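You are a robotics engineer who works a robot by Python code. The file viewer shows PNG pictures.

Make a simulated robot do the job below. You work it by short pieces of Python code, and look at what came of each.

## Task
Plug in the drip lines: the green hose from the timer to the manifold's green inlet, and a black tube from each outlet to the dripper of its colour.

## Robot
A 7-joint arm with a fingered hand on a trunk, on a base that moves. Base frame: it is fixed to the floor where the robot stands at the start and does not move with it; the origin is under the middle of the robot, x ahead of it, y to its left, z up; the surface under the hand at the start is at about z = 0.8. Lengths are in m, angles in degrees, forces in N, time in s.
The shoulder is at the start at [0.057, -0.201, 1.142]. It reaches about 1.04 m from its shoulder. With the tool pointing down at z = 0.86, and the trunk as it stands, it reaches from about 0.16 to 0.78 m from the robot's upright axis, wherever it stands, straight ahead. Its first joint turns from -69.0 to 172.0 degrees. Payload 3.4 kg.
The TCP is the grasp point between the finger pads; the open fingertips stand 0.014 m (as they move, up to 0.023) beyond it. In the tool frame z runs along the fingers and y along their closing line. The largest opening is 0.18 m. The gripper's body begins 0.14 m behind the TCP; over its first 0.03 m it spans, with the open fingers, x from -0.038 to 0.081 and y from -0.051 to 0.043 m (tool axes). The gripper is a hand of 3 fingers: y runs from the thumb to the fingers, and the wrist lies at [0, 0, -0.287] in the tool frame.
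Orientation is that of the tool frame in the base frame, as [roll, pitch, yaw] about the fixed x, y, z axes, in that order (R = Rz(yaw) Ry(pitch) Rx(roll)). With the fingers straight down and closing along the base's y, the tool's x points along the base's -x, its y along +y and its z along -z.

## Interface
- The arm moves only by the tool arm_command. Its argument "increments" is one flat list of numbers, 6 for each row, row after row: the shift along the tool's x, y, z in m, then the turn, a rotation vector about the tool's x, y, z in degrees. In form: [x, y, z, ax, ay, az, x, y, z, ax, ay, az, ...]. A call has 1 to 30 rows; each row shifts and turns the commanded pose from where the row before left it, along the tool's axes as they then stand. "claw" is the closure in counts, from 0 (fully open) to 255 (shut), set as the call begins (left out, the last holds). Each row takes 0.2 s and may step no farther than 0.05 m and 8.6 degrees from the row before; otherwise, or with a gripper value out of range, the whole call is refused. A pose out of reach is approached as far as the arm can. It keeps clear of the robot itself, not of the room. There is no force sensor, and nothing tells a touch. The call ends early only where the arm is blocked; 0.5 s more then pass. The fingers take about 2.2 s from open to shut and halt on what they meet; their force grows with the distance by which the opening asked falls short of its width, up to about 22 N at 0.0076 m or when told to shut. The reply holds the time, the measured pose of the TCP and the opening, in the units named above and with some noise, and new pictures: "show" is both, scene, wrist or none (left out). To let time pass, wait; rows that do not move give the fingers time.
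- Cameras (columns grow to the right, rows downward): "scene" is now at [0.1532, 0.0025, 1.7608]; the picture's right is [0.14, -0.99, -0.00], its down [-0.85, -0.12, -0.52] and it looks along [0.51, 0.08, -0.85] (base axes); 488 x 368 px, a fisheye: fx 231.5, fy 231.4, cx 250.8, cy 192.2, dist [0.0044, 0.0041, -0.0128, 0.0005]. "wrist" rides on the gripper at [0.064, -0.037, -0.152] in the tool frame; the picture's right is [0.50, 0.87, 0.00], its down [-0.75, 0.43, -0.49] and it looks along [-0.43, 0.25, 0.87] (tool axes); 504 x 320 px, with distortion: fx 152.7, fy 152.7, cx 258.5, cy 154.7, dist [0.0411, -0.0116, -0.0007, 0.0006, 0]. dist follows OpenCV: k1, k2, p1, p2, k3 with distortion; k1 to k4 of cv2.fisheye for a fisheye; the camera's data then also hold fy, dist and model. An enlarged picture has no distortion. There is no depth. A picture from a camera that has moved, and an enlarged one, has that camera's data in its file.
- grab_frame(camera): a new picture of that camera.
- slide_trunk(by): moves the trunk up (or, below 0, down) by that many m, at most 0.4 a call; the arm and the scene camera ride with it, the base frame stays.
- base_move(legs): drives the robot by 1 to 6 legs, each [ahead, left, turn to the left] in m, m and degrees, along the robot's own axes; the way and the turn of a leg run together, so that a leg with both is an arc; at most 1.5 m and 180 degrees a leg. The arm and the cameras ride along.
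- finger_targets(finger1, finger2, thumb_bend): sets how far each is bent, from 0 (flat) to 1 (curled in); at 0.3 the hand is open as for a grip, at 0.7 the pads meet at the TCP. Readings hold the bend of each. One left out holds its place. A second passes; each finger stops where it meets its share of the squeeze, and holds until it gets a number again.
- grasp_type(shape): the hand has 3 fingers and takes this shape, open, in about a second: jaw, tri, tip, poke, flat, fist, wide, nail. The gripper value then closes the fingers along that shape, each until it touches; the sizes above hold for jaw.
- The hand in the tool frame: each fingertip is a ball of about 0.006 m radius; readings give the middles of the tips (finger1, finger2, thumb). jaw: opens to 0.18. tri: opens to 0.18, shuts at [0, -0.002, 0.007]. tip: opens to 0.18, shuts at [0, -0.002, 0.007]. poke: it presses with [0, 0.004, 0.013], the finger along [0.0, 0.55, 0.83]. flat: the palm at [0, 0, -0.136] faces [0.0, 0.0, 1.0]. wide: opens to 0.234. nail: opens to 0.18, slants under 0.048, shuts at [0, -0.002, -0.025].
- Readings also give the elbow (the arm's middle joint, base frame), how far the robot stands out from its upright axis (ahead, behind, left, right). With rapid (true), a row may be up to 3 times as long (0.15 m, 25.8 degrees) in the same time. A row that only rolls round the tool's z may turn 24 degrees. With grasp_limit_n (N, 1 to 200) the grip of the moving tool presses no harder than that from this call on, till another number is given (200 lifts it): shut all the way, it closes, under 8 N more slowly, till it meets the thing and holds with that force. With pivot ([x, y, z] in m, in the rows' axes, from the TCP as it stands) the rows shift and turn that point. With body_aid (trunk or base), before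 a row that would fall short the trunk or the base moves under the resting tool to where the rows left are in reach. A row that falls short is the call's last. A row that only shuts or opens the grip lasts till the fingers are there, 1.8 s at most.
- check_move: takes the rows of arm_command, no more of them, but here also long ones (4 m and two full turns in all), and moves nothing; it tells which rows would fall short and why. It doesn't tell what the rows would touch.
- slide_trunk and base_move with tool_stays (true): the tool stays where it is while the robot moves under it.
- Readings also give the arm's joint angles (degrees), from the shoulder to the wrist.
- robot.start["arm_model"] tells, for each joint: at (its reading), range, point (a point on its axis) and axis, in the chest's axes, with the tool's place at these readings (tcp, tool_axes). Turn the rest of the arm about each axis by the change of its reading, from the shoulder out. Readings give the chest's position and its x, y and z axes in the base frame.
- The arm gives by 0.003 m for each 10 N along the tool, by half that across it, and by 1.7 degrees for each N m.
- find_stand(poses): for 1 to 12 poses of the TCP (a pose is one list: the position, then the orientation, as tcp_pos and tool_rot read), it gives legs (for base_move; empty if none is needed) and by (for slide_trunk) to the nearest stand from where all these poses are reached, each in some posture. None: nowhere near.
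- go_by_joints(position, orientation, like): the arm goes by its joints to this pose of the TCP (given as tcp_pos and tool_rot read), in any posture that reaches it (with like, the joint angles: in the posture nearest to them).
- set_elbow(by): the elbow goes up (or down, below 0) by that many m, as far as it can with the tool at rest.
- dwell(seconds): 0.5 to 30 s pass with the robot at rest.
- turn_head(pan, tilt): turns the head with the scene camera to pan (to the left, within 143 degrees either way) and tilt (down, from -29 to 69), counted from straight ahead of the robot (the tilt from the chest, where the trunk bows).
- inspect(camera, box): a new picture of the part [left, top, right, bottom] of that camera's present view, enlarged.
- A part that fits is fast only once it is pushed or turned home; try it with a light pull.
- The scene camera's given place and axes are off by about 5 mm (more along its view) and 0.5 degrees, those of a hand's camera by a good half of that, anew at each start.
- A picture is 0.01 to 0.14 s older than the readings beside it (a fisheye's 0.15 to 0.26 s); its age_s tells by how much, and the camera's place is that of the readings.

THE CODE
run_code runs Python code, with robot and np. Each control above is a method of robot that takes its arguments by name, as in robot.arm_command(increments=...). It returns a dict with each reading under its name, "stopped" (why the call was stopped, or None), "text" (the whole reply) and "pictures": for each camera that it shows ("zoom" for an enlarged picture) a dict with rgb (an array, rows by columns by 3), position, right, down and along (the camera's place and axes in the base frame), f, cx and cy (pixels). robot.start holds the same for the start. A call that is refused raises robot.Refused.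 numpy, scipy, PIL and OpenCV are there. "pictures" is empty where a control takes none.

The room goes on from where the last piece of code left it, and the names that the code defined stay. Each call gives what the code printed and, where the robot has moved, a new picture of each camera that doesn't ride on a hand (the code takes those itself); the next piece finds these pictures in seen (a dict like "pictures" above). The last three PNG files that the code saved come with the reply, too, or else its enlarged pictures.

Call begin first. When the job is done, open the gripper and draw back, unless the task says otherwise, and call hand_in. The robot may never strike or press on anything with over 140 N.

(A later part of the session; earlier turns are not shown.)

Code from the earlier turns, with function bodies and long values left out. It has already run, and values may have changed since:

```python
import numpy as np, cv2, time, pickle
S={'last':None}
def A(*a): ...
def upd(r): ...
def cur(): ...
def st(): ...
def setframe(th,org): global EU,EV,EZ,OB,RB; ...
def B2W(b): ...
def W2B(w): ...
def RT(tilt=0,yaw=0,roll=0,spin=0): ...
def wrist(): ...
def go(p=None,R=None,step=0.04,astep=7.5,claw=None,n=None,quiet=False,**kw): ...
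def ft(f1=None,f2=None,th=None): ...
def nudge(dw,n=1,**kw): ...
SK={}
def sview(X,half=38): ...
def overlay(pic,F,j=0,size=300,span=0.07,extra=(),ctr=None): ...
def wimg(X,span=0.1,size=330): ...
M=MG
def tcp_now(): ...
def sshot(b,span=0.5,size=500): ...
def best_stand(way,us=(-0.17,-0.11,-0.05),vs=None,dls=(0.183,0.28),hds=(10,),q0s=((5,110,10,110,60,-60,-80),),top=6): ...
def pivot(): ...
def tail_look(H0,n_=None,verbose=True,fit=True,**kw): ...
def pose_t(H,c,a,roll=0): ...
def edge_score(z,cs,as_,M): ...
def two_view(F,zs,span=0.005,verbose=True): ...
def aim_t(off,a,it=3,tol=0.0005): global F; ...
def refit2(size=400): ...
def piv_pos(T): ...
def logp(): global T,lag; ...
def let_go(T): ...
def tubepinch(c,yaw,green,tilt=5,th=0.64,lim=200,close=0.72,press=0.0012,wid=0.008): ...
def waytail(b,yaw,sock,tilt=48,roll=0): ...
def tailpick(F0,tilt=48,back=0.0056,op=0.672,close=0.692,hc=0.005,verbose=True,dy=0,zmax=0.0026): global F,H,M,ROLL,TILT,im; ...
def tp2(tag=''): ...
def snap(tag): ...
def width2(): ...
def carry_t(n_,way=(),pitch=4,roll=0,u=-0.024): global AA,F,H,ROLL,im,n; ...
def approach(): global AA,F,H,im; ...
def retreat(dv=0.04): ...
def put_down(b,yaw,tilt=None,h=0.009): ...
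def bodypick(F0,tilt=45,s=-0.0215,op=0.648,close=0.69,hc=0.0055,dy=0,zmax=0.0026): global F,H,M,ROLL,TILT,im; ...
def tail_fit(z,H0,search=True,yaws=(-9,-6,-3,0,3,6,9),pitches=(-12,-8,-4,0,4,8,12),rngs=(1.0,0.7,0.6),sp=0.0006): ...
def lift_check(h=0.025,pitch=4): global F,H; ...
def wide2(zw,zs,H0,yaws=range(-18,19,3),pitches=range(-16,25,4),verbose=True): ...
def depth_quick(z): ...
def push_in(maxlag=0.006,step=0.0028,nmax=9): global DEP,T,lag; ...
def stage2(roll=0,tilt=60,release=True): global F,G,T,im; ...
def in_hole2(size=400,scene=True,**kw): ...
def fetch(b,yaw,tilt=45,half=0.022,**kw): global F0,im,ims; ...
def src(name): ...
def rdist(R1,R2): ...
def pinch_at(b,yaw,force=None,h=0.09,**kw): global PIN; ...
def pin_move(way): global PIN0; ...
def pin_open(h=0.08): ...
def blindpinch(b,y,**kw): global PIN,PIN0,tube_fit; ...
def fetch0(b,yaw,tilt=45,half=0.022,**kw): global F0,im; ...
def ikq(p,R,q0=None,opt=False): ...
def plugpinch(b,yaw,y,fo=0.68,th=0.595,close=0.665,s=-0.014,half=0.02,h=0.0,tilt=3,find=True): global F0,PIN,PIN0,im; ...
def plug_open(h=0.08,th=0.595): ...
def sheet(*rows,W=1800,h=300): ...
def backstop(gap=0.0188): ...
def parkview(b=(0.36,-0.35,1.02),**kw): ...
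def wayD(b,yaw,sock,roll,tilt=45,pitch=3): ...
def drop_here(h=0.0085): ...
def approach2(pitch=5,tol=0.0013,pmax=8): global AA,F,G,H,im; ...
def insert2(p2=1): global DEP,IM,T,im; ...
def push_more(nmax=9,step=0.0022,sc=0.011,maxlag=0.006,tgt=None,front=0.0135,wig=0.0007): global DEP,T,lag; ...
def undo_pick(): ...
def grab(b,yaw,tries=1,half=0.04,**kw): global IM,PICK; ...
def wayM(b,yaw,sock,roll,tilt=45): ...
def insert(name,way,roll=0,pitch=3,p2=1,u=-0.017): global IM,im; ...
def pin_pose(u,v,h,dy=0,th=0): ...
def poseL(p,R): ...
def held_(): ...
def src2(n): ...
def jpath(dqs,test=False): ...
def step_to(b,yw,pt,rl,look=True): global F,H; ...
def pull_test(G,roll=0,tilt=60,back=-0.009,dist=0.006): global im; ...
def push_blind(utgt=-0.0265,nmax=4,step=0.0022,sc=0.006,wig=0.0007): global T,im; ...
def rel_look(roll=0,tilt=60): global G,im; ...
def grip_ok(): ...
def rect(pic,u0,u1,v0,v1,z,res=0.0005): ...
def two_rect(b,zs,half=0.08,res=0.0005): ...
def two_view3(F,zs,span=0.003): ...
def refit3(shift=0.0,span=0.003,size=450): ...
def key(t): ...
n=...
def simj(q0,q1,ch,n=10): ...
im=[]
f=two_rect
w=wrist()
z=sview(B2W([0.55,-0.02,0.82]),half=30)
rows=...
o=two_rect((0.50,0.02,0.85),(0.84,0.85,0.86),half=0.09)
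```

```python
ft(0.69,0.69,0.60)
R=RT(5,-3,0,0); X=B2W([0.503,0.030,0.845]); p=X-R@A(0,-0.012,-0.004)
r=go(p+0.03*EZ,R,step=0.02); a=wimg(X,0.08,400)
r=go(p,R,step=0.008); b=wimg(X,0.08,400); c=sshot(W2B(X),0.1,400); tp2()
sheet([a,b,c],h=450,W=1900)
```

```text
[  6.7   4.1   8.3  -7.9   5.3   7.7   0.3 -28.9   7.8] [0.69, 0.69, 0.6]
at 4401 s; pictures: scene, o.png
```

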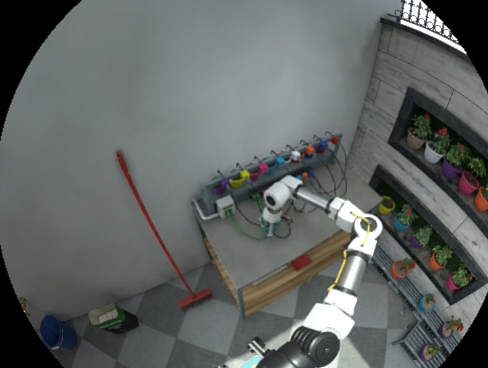

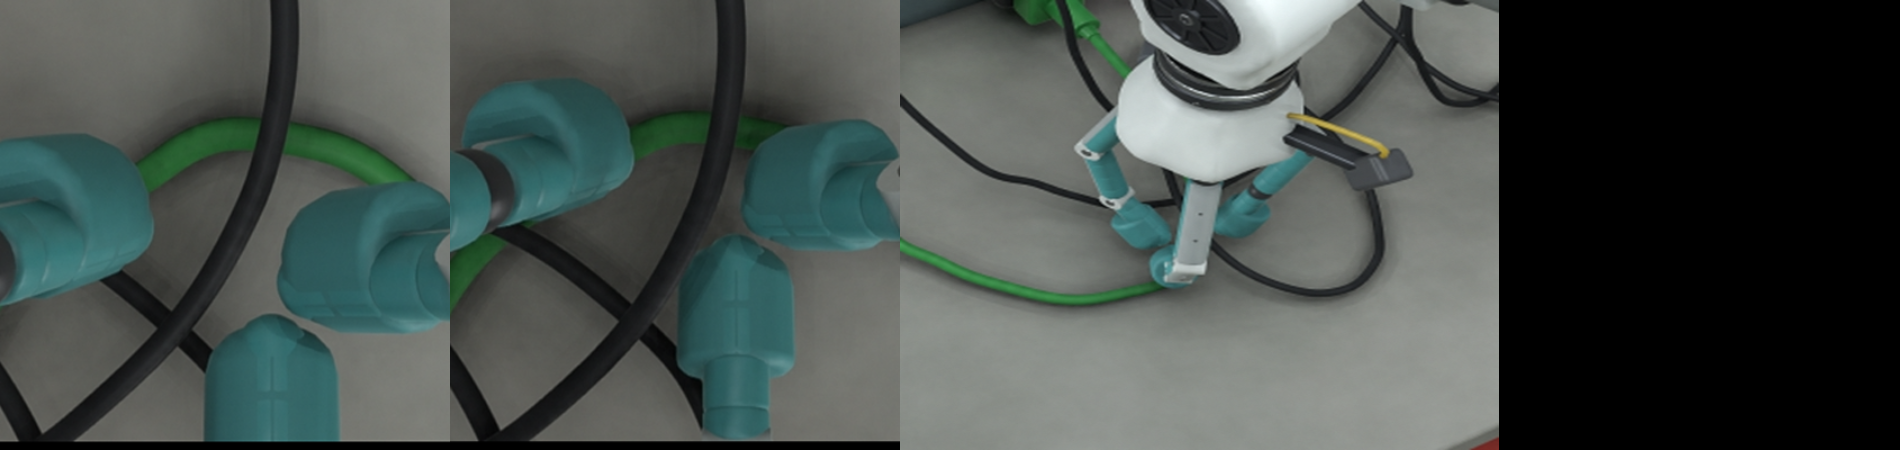

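```python
ft(0.70,0.70,0.705); tp2(); a=wimg(cur()[0],0.08,400)
nudge(0.04*EZ-0.01*EU,4); tp2(); b=wimg(cur()[0],0.08,400); c=sshot([0.55,0.0,0.86],0.3,400)
sheet([a,b,c],h=450,W=1900)
```

```text
[ 6.1  3.1  7.9 -6.   4.1  8.3 -0.5 -7.1  6.8] [0.7, 0.7, 0.7]
 [ 5.9  3.9  8.4 -6.   4.1  8.3 -0.5 -7.1  6.8] [0.7, 0.7, 0.7]
at 4403 s; pictures: scene, o.png
```

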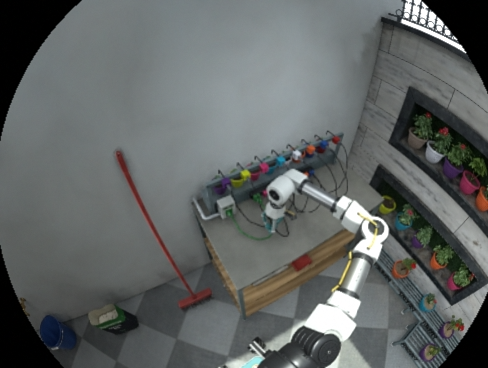

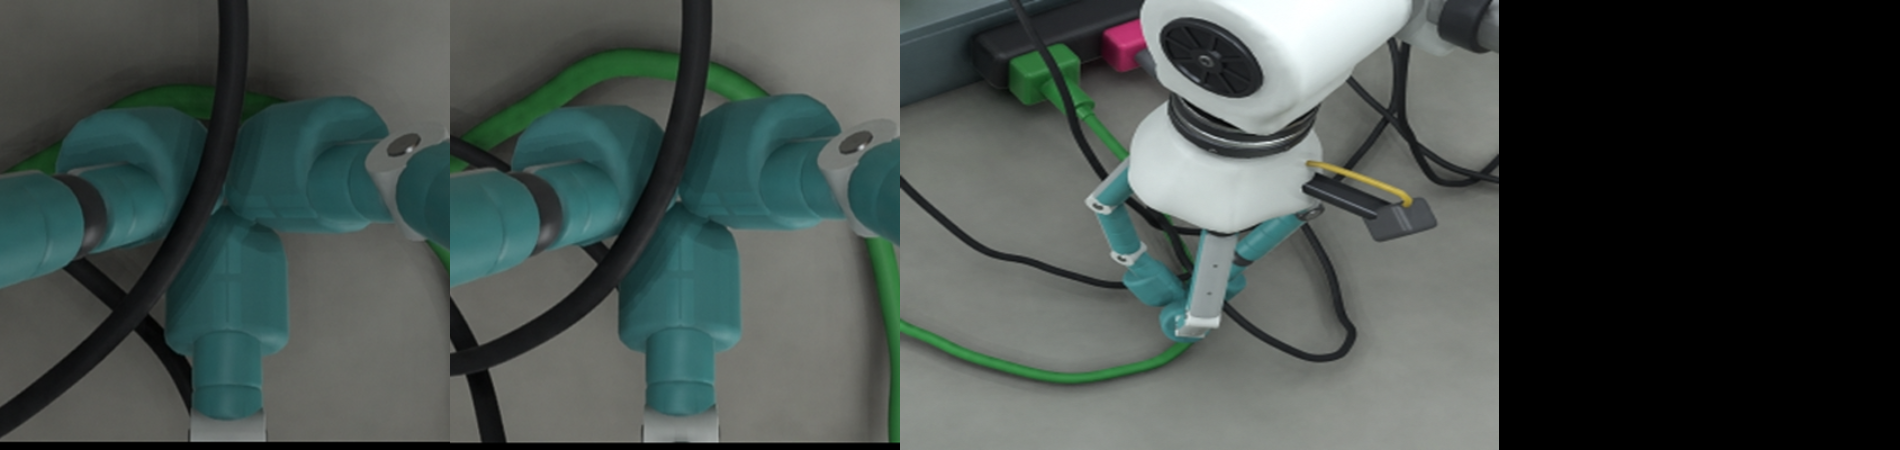

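```python
ims=[]
for u,v,z,y in ((0.485,0.02,0.95,5),(0.47,0.02,1.02,20),(0.44,0.04,1.04,50)):
    r=go(B2W([u,v,z]),RT(5,y,0,0),step=0.01,astep=4); upd(robot.dwell(seconds=0.5)); ims.append(sshot([0.52,0.02,0.90],0.45,450))
st(); tp2(); sheet(ims,[wrist()['rgb']],h=450,W=1900)
```

```text
t 4412.1 p [0.4308, 0.1079, 1.0401] rot [180.0, 4.9, -121.0] w 0.0 q [-32.6, 99.2, 59.6, 88.0, -80.8, 105.6, 57.2] base [-0.1812, 0.4261, 19.1] trunk [-0.251, 0.291]
 [ 5.9  3.9  8.4 -6.   4.1  8.3 -0.5 -7.1  6.8] [0.7, 0.7, 0.7]
at 4412 s; pictures: scene, o.png
```

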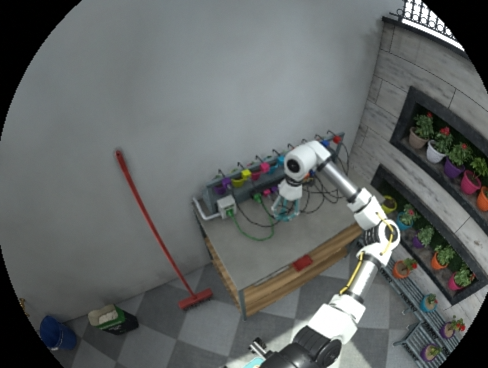

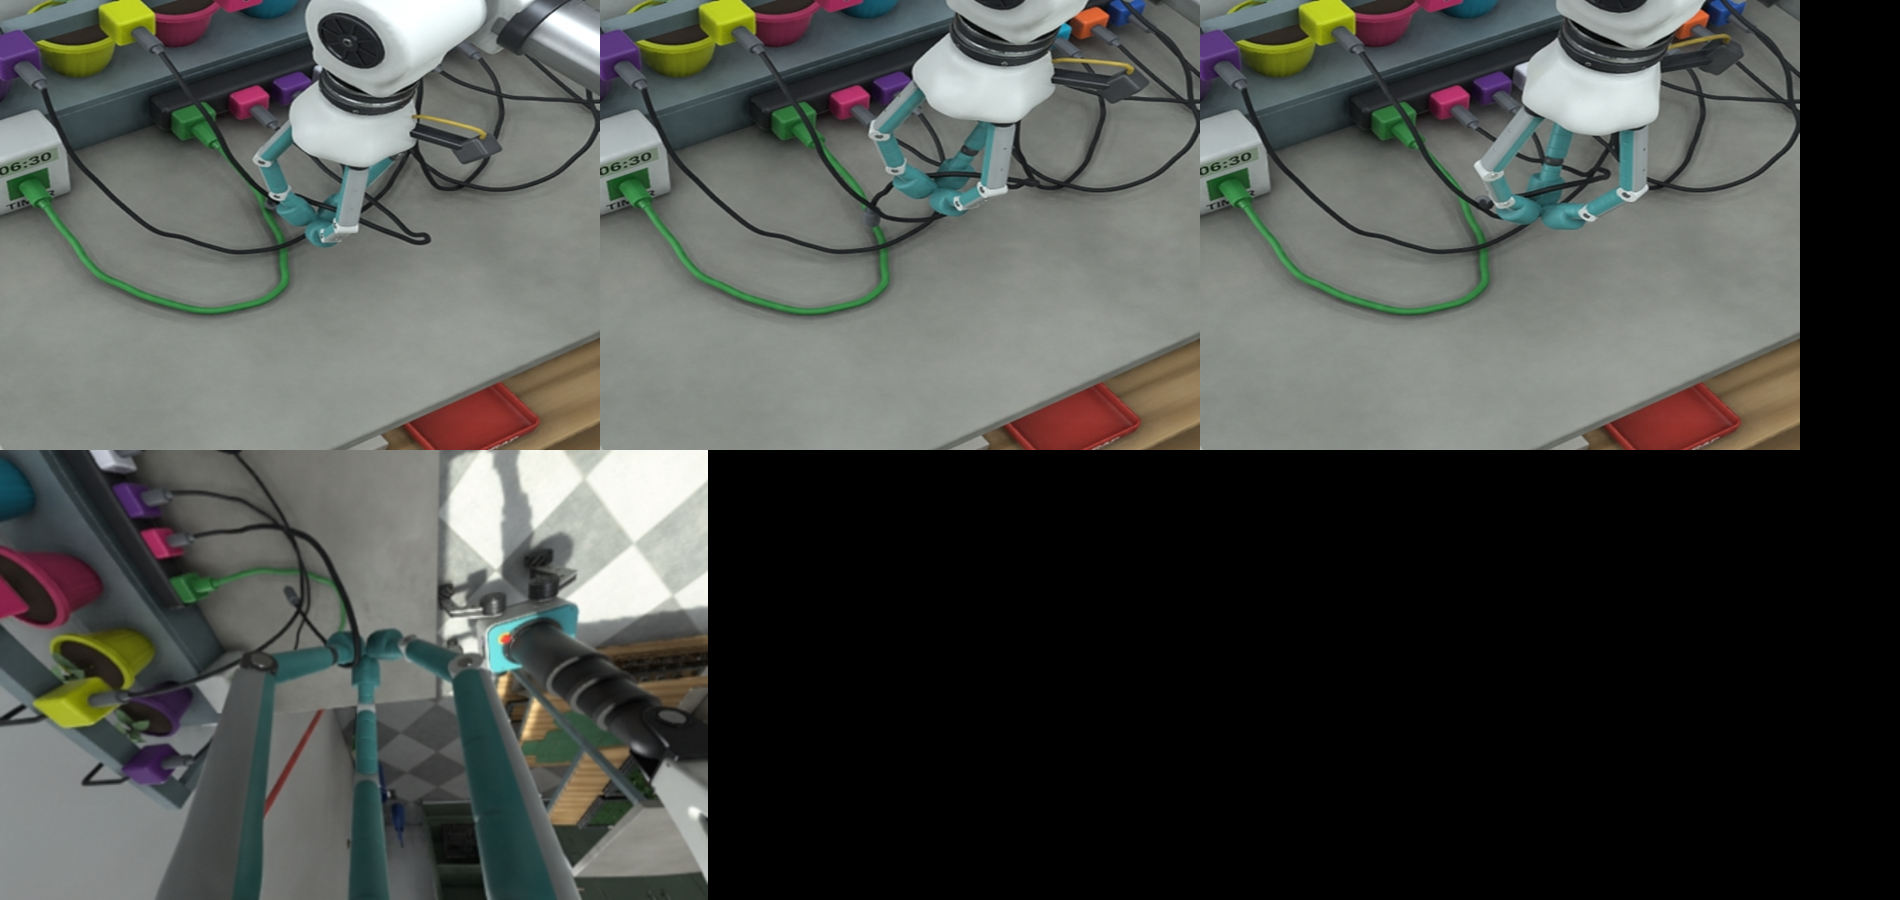

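```python
a=wimg(B2W([0.54,0.05,0.88]),0.2,450)
r=go(B2W([0.45,0.03,1.085]),RT(5,65,0,0),step=0.008,astep=4); upd(robot.dwell(seconds=1))
b=wimg(B2W([0.52,0.05,0.90]),0.25,450); c=sshot([0.52,0.02,0.93],0.35,450); tp2()
sheet([a,b,c],h=500,W=1900)
```

```text
[ 5.9  3.9  8.4 -6.   4.1  8.3  0.  -6.6  8.1] [0.7, 0.7, 0.7]
at 4415 s; pictures: scene, o.png
```

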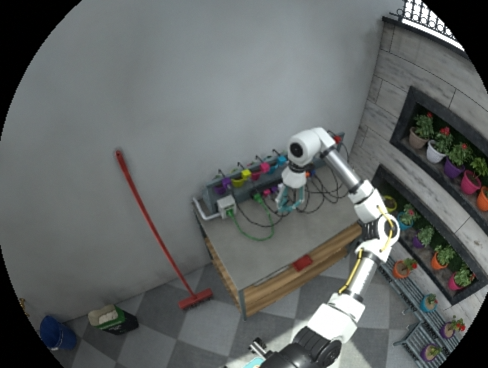

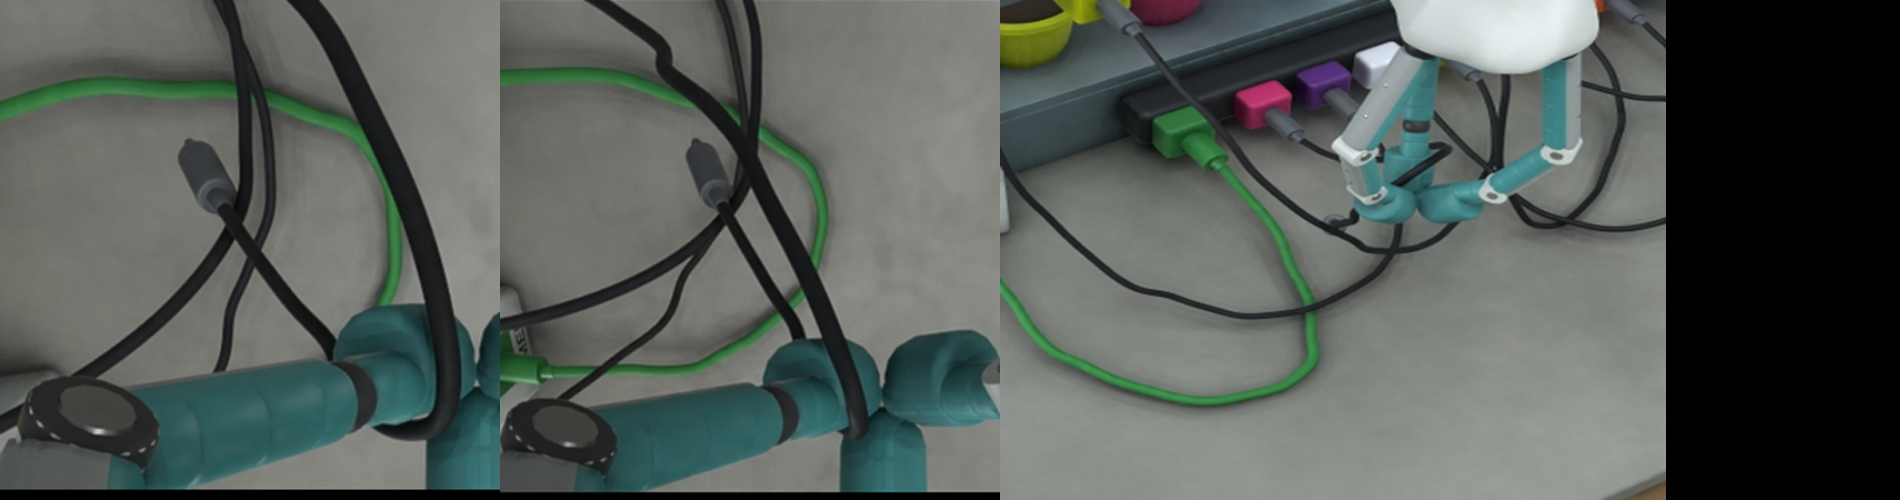

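```python
ims=[]
for u,v,z,y in ((0.43,0.04,1.06,95),(0.405,0.06,1.015,120)):
    r=go(B2W([u,v,z]),RT(5,y,0,0),step=0.008,astep=4); upd(robot.dwell(seconds=1.5)); ims.append(sshot([0.46,0.06,0.90],0.4,500))
st(); tp2(); sheet(ims,h=500,W=1900)
```

```text
t 4421.9 p [0.3923, 0.1216, 1.0145] rot [-179.9, 5.2, -51.0] w 0.0 q [-30.5, 97.9, 55.6, 92.7, -77.7, 107.8, -8.7] base [-0.1812, 0.4261, 19.1] trunk [-0.251, 0.291]
 [ 5.9  3.9  8.4 -6.   4.1  8.3 -0.4 -7.5  6.3] [0.7, 0.7, 0.7]
at 4422 s; pictures: scene, o.png
```

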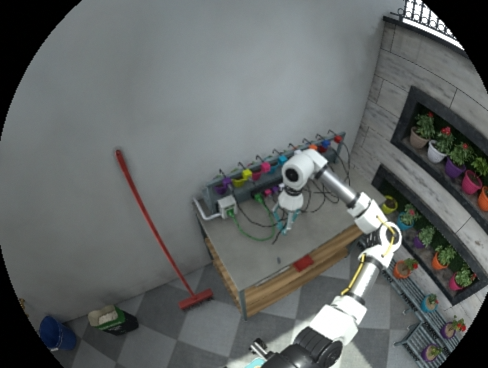

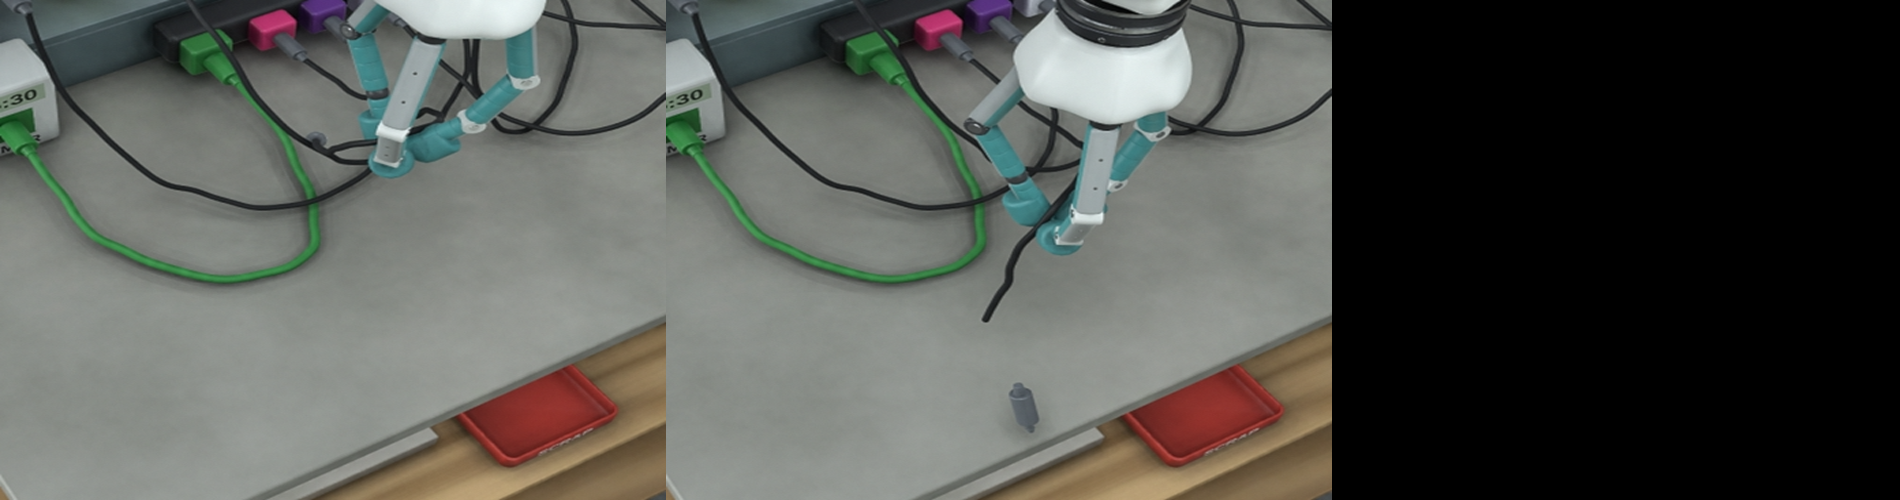

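```python
upd(robot.dwell(seconds=5)); a=sshot([0.46,0.06,0.88],0.4,500); b=wrist()['rgb']; sheet([a,b],h=500,W=1900)
```

```text
at 4431 s; pictures: scene, o.png
```

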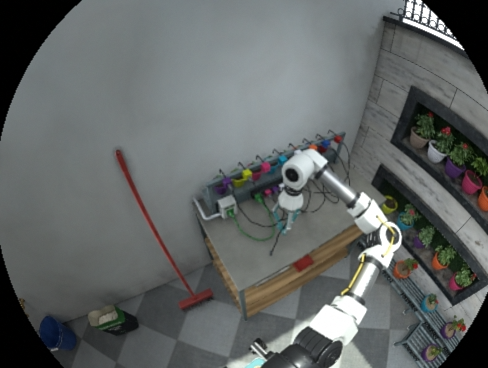

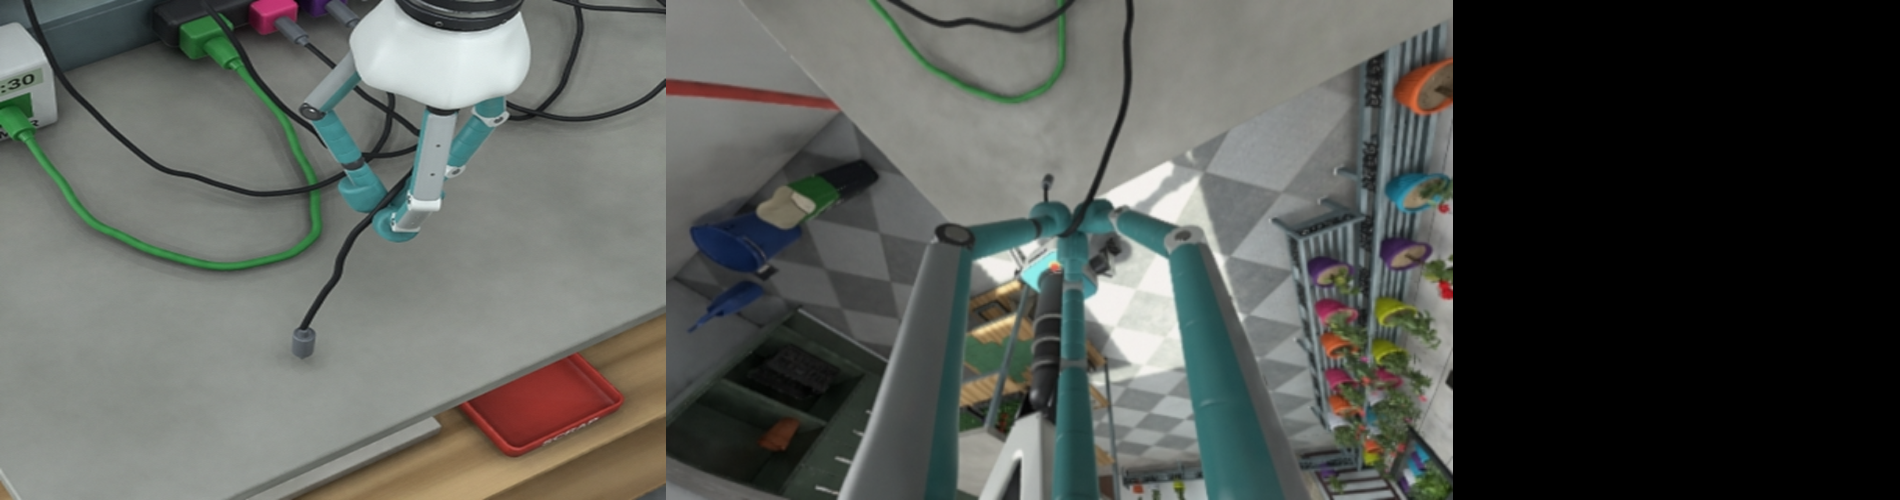

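```python
ims=[]
r=go(B2W([0.425,0.095,1.012]),RT(5,115,0,0),step=0.004,astep=3); upd(robot.dwell(seconds=2))
for u,v,z,y in ((0.415,0.065,0.98,112),(0.405,0.03,0.935,105),(0.40,0.005,0.875,100)):
    r=go(B2W([u,v,z]),RT(5,y,0,0),step=0.006,astep=3); upd(robot.dwell(seconds=0.5)); ims.append(sshot([0.45,0.06,0.84],0.4,450))
st(); tp2(); sheet(ims,h=450,W=1900)
```

```text
t 4447.8 p [0.395, 0.0665, 0.8757] rot [179.9, 4.6, -71.5] w 0.0 q [-36.7, 86.3, 49.2, 94.5, -88.0, 95.4, 2.7] base [-0.1812, 0.4261, 19.1] trunk [-0.251, 0.291]
 [ 5.9  3.9  8.4 -6.   4.1  8.3 -0.4 -7.5  6.3] [0.7, 0.7, 0.7]
at 4448 s; pictures: scene, o.png
```

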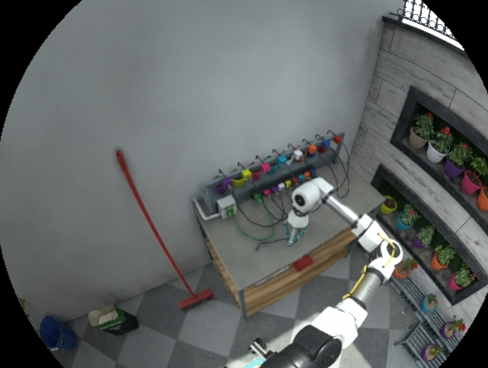

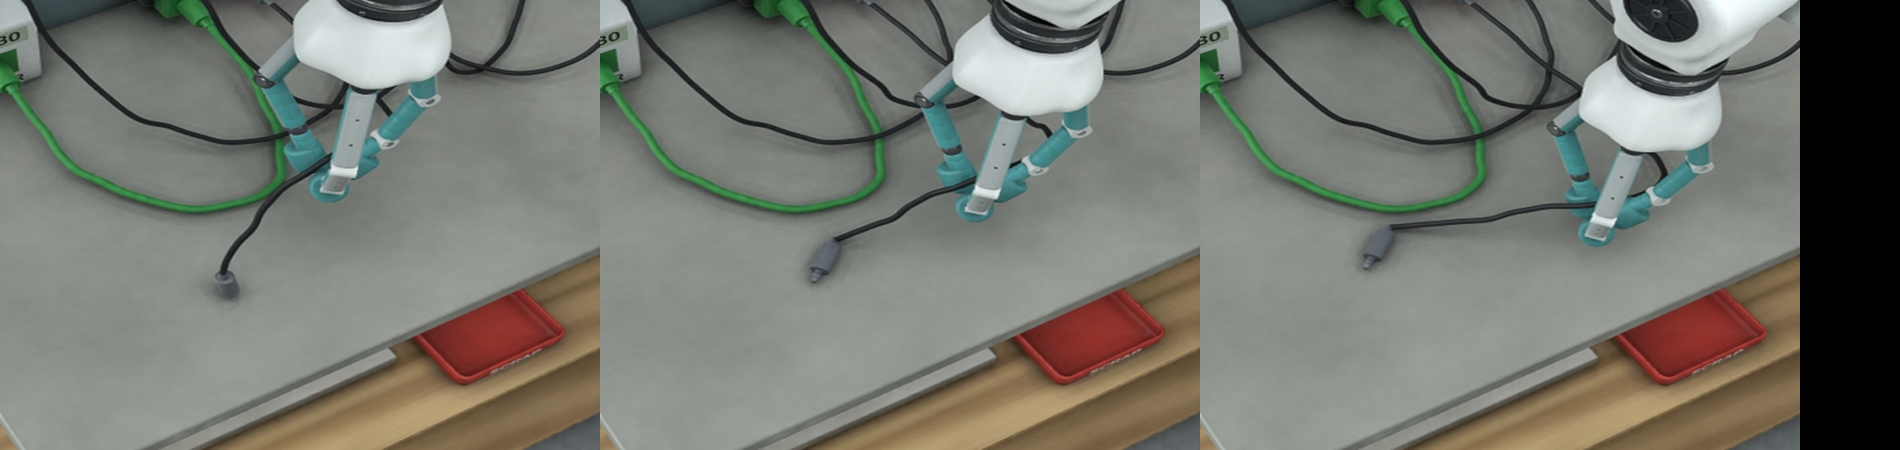

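```python
r=go(B2W([0.40,0.0,0.822]),RT(5,98,0,0),step=0.008); ft(0.67,0.67,0.58); upd(robot.dwell(seconds=0.5)); a=wimg(cur()[0],0.12,400)
nudge(0.03*EZ,3); nudge(0.07*EZ,2)
r=go(B2W([0.42,0.05,0.96]),RT(5,120,0,0),step=0.03); st()
z=sview(B2W([0.5,0.05,0.80]),half=44)
b=rect(z,0.31,0.70,-0.2,0.32,0.806,res=0.0006); w=wrist(); c=rect(w,0.31,0.70,-0.2,0.32,0.806,res=0.0006); sheet([np.asarray(b),np.asarray(c)],h=650,W=1900)
```

```text
t 4454.8 p [0.4057, 0.1179, 0.9607] rot [179.9, 5.0, -51.2] w 0.0289 q [-32.0, 97.3, 48.0, 92.4, -79.4, 99.7, -11.1] base [-0.1812, 0.4262, 19.0] trunk [-0.254, 0.288]
at 4455 s; pictures: scene, o.png
```

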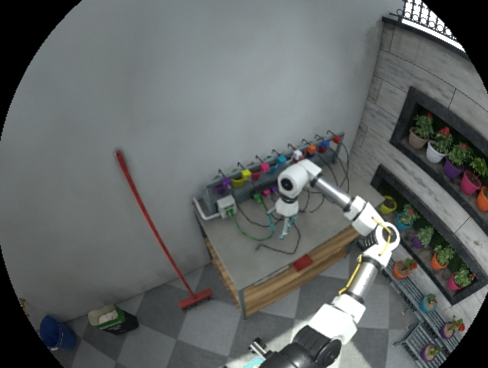

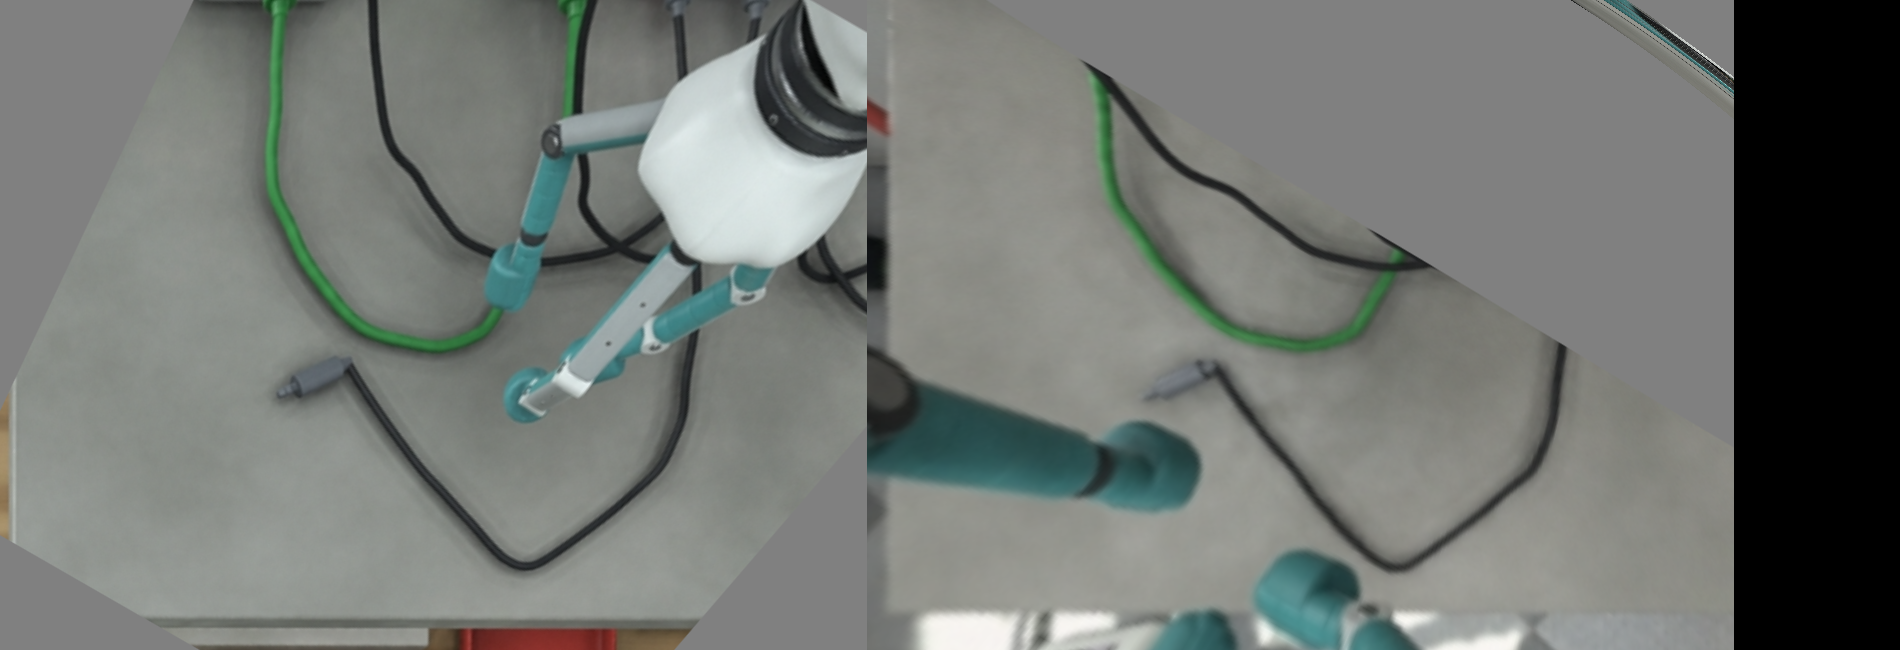

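```python
P=plugpinch((0.474,0.129),114.5,114.5,close=0.68,th=0.61); print(P); ims=list(im)
if P is not None:
    pin_move([(0.46,0.145,0.008,-15),(0.44,0.17,0.008,-45),(0.435,0.175,0.006,-52)]); upd(robot.dwell(seconds=0.5)); ims+=[wimg(cur()[0],0.14,400),sshot([0.43,0.08,0.84],0.3,400)]
sheet(ims,h=350,W=1900)
```

```text
plug [0.4758 0.1273 0.8093] 116 sc 2.30 [66]
z 0.1 0.1
width 20.5 [  8.9   7.3   7.9 -10.3   6.5   7.5   0.7 -13.6   8. ] [0.68, 0.68, 0.67]
(array([0.4444, 0.1961, 0.8086]), np.float64(115.64723063600607))
True width 20.9
True width 20.9
True width 20.9
at 4466 s; pictures: scene, o.png
```

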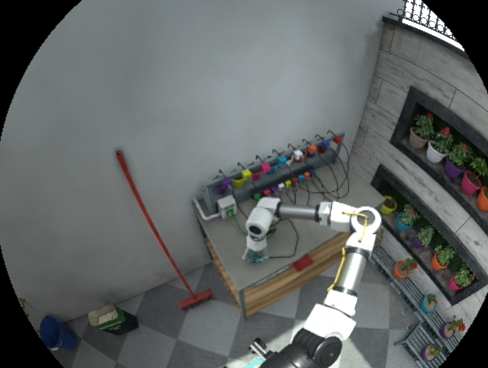

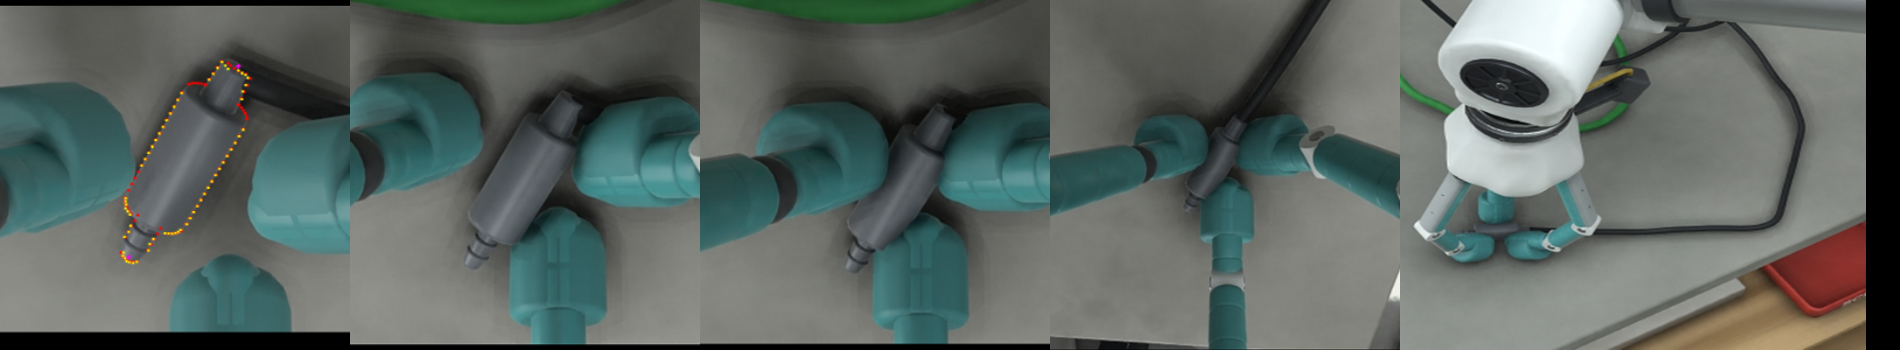

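```python
pin_move([(0.435,0.175,0.0005,-52)]); plug_open(0.10); upd(robot.dwell(seconds=1))
r=go(B2W([0.42,0.14,0.93]),RT(10,40,0,-90),step=0.03,astep=8); r=go(B2W([0.415,0.14,0.90]),RT(50,63,0,-90),step=0.03,astep=8); st(); print(W2B(np.array(S['last']['elbow'])))
w=wrist(); c=rect(w,0.31,0.60,-0.1,0.32,0.806,res=0.0006); sheet([np.asarray(c),sshot([0.45,0.1,0.82],0.4,480)],h=480,W=1900)
w_=wayD((0.435,0.175),63,'Dpink',4,tilt=50)
best_stand(w_,us=(-0.17,-0.14,-0.11),vs=(0.42,0.45),dls=(0.2,0.25,0.3),top=8,q0s=(tuple(S['last']['joint angles']),))
```

```text
True width 20.9
t 4475.4 p [0.3896, 0.2019, 0.8994] rot [-129.9, 0.0, -18.0] w 0.0237 q [-24.8, 61.0, 41.5, 103.7, -69.9, 74.8, -60.8] base [-0.1812, 0.4262, 19.1] trunk [-0.25, 0.292]
[-0.0301 -0.0927  0.99  ]
41 (-0.14, 0.45, 10, 0.2) elbow v -0.11 [-14.  66.  34. 103. -69.  72. -57.] [-14.  63.  30. 101. -71.  69. -61.] [-24. 100.  45.  72. -80.  51.  -0.]
40 (-0.17, 0.45, 10, 0.2) elbow v -0.11 [ -8.  71.  26.  98. -66.  68. -59.] [ -8.  68.  21.  97. -67.  65. -63.] [-26. 106.  39.  66. -71.  46.  -4.]
40 (-0.17, 0.42, 10, 0.2) elbow v -0.14 [ -6.  72.  22. 102. -67.  65. -55.] [ -6.  69.  18. 100. -69.  62. -59.] [-24. 107.  38.  70. -74.  45.   2.]
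39 (-0.11, 0.45, 10, 0.25) elbow v -0.12 [-18.  62.  30. 103. -72.  69. -61.] [-18.  59.  25. 100. -74.  67. -65.] [-27.  97.  39.  76. -82.  46.   2.]
38 (-0.11, 0.42, 10, 0.25) elbow v -0.15 [-17.  62.  27. 106. -74.  66. -57.] [-16.  60.  22. 104. -75.  64. -62.] [-26.  98.  38.  80. -86.  45.   8.]
38 (-0.14, 0.42, 10, 0.2) elbow v -0.14 [-12.  67.  31. 106. -70.  69. -53.] [-12.  64.  26. 105. -72.  66. -57.] [-22. 101.  43.  76. -83.  50.   6.]
37 (-0.11, 0.45, 10, 0.2) elbow v -0.11 [-18.  62.  41. 107. -71.  75. -56.] [-18.  59.  36. 106. -73.  72. -60.] [-24.  94.  51.  78. -87.  56.   2.]
35 (-0.14, 0.42, 10, 0.25) elbow v -0.14 [-11.  68.  19. 101. -70.  62. -59.] [-11.  65.  14.  99. -71.  60. -63.] [-31. 104.  36.  74. -77.  40.   4.]
at 4475 s; pictures: scene, o.png
```

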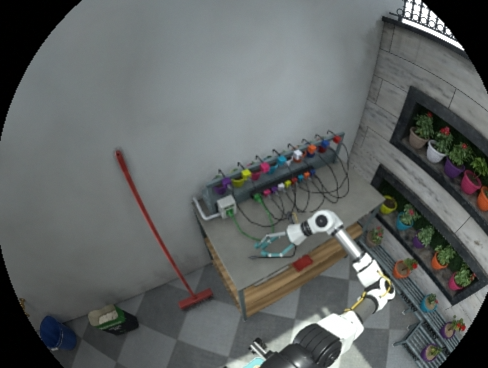

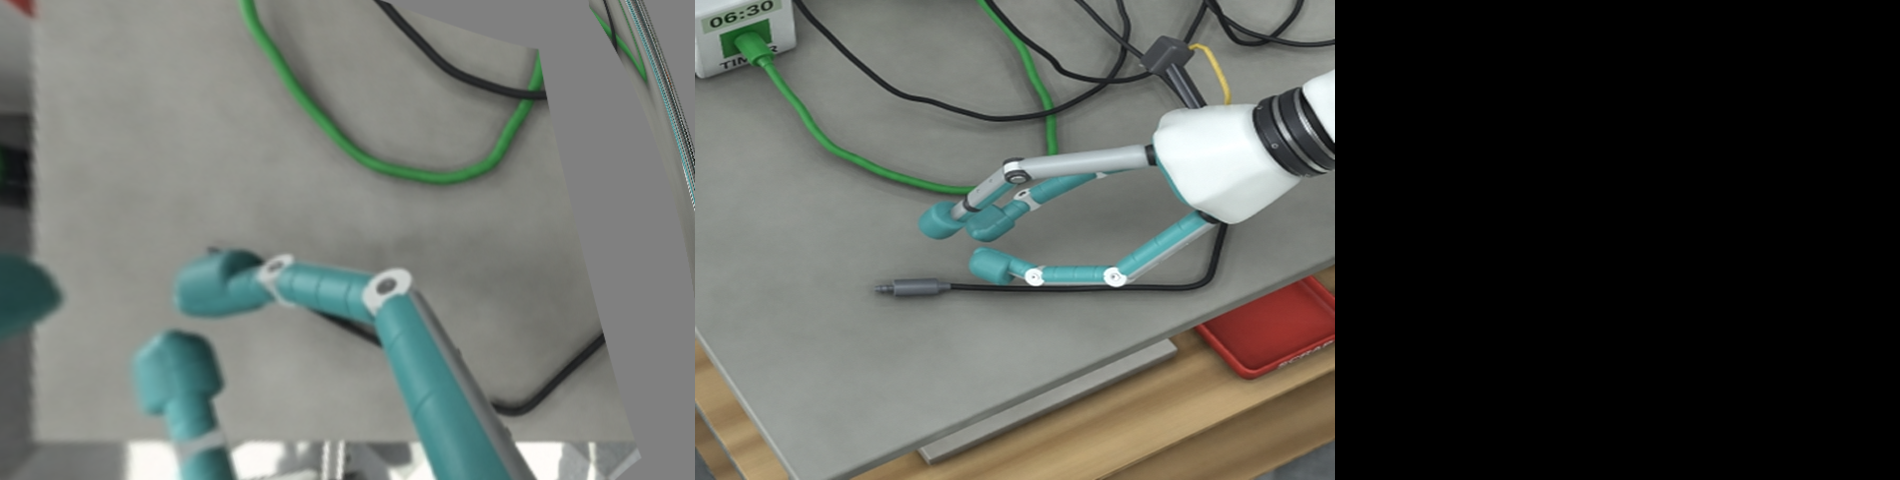

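```python
let_go_old=let_go
def let_go(T):
    tp=np.array(S['last']['fingertips'])[:2]; w=tp[0,0]-tp[1,0]
    if S['lag']>0.003: nudge(-(S['lag']-0.002)*EU,2)
    ft(0.65,0.65,None); nudge(-0.011*EU+0.004*EZ,2)
    G=in_hole2(size=300); Ff=dict(c=SK[n].copy(),a=EU,M=M)
    G['img']=np.hstack([overlay(z,Ff,None,size=300,span=0.07) for z in G['pics']]); return G
IM=[]
ok=grab((0.435,0.175),63,tries=3,tilt=50,s=-0.021,th=0.545,half=0.025); print(ok); st()
sheet(IM,h=400,W=1900)
```

```text
hunt [0.447 0.185 0.809] 63 1.55
bodypick err mm: s -0.2 y 0.6 z 1.2 [56] plug z 5.7 [[0.017, 0.0091, 0.007], [-0.0171, 0.0093, 0.0085]]
   now s 0.2 y 1.3 z 2.3 [[0.017, 0.0091, 0.007], [-0.0172, 0.0089, 0.0076]]
   now s 0.2 y 1.0 z 1.6 [[0.0169, 0.0084, 0.0063], [-0.0165, 0.0082, 0.0067]]
a [ 11.9  11.    5.2 -13.3  10.7   4.7   0.4 -42.    7.2] [0.66, 0.66, 0.54]
b z 814.7 [  9.8   4.7   5.9 -13.3   5.    6.6   0.4 -42.    7.2] [0.68, 0.67, 0.54]
4488.0  ang [68.4  4.8] inhand [ 5.4 48.3] e [-5.   0.4 -0. ] [40] rms 0.66 sc 1.64 piv [0.7 6.4 8.6]
width 22.5 [ 11.9   5.    8.2 -10.6   7.7   9.    0.4 -42.    7.2] [0.67, 0.67, 0.54]
bad grip
hunt [0.452 0.184 0.809] 63 1.58
bodypick err mm: s 0.8 y 0.9 z 1.4 [55] plug z 5.8 [[0.0169, 0.0082, 0.0072], [-0.0168, 0.0087, 0.0067]]
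   now s 0.2 y 0.7 z 3.2 [[0.0174, 0.0105, 0.0069], [-0.0172, 0.0103, 0.0079]]
   now s 0.3 y 1.2 z -0.2 [[0.0156, 0.007, 0.0069], [-0.0166, 0.0078, 0.0056]]
a [ 12.4   8.1   6.2 -13.6  10.6   6.1   0.1 -42.    6.9] [0.67, 0.66, 0.54]
b z 818.5 [ 10.2   8.3   8.5 -13.    8.1   7.4   0.1 -42.    6.9] [0.67, 0.66, 0.54]
4504.4  ang [57.9  4.1] inhand [-4.3 49.8] e [-5.7 -1.3 -0.9] [42] rms 0.65 sc 1.64 piv [0.7 7.1 6.8]
width 21.5 [ 11.5   9.4   7.5 -10.    4.8   6.1   0.1 -42.    6.9] [0.66, 0.68, 0.54]
bad grip
hunt [0.454 0.179 0.809] 57 1.64
bodypick err mm: s 0.1 y 0.6 z 1.9 [67] plug z 6.0 [[0.0172, 0.0084, 0.0066], [-0.0171, 0.008, 0.0072]]
   now s -0.9 y -0.2 z 2.3 [[0.0164, 0.0101, 0.0081], [-0.0178, 0.0085, 0.0082]]
   now s -0.4 y 0.8 z -0.6 [[0.0163, 0.0067, 0.0057], [-0.0178, 0.0067, 0.0057]]
a [ 12.1   6.3   7.3 -11.    5.7   7.4  -0.3 -42.    6.8] [0.67, 0.67, 0.54]
b z 815.2 [ 12.6   6.4   5.8  -9.9   4.3   6.6  -0.3 -42.    6.8] [0.67, 0.68, 0.54]
4520.2  ang [49.8 -0. ] inhand [-9.  53.7] e [-6.1 -0.  -1.2] [43] rms 0.70 sc 1.57 piv [ 2.4 13.4  7.8]
width 22.1 [ 13.4  15.1   7.7  -8.7  11.6   7.8  -0.3 -42.    6.8] [0.64, 0.67, 0.54]
bad grip
False
t 4524.4 p [0.409, 0.2267, 0.8311] rot [-129.7, -0.4, -22.6] w 0.0451 q [-23.5, 59.8, 30.5, 103.4, -73.9, 62.5, -61.3] base [-0.1812, 0.4261, 19.1] trunk [-0.25, 0.292]
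at 4524 s; pictures: scene, o.png
```

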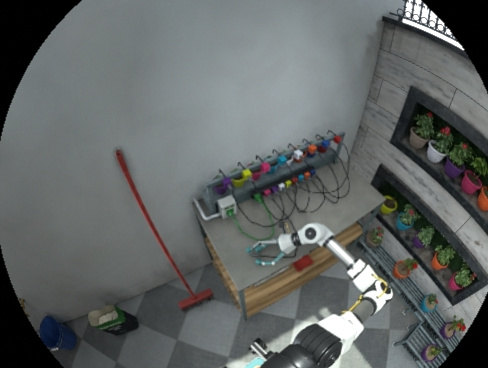

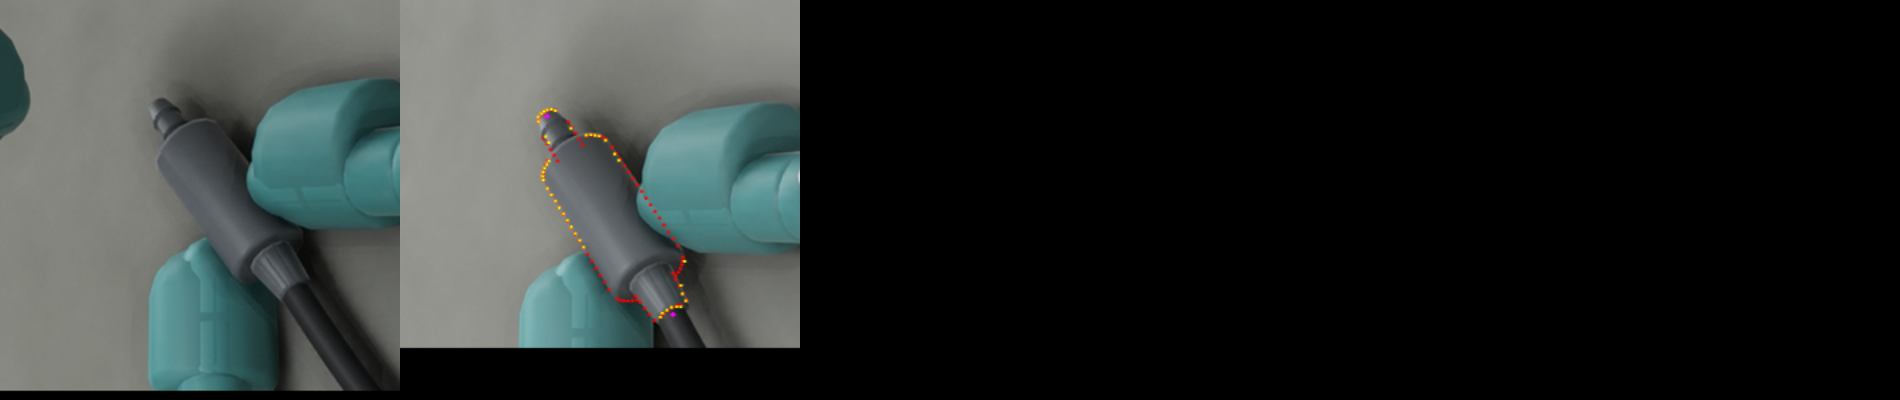

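```python
IM=[]
ok=grab((0.447,0.168),52,tries=3,tilt=50,s=-0.021,th=0.545,half=0.025,hc=0.0056); print(ok); st()
sheet(IM,h=400,W=1900)
```

```text
hunt [0.452 0.173 0.809] 56 1.58
bodypick err mm: s 0.1 y -1.6 z 0.2 [66] plug z 5.5 [[0.0175, 0.0086, 0.0074], [-0.0176, 0.008, 0.0078]]
a [ 19.4   8.8   6.6 -12.6   9.4   7.7  -0.3 -43.5   6.3] [0.63, 0.67, 0.54]
b z 818.7 [ 10.6   7.    5.7 -11.9  10.1   7.4  -0.3 -43.5   6.3] [0.68, 0.66, 0.54]
4535.0  ang [71.2 -1.5] inhand [13.5 55.3] e [-4.3 -1.1 -0.5] [39] rms 0.44 sc 1.04 piv [ 0.  10.6  6.6]
width 20.7 [ 10.4   6.    6.3 -10.3  15.3   7.   -0.3 -43.5   6.3] [0.68, 0.66, 0.54]
bad grip
hunt [0.449 0.17  0.809] 62 1.56
bodypick err mm: s 0.6 y 0.7 z 0.7 [65] plug z 5.9 [[0.0177, 0.0088, 0.0068], [-0.0176, 0.0101, 0.0061]]
   now s 0.3 y 1.2 z 2.5 [[0.0156, 0.0104, 0.008], [-0.0174, 0.0103, 0.0075]]
   now s 0.5 y 0.3 z -2.1 [[0.0176, 0.0077, 0.0059], [-0.0163, 0.0069, 0.006]]
a [ 10.8   8.2   8.8 -12.3   6.4   9.3  -0.5 -43.6   7.3] [0.67, 0.66, 0.54]
b z 818.1 [ 11.2   7.1   9.7 -11.3   5.9   8.2  -0.5 -43.6   7.3] [0.67, 0.67, 0.54]
4551.4  ang [55.9  1.2] inhand [-5.3 52.9] e [-4.5 -0.2 -0.9] [42] rms 0.56 sc 1.67 piv [-1.6 12.2 10.8]
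width 21.3 [  9.1  12.4  10.2 -12.2  12.   11.5  -0.5 -43.6   7.3] [0.66, 0.65, 0.54]
True
t 4551.4 p [0.4127, 0.2147, 0.8285] rot [-125.9, 0.0, -20.0] w 0.0405 q [-21.9, 58.2, 28.9, 98.4, -68.5, 65.0, -70.0] base [-0.1812, 0.4261, 19.1] trunk [-0.25, 0.292]
at 4551 s; pictures: scene, o.png
```

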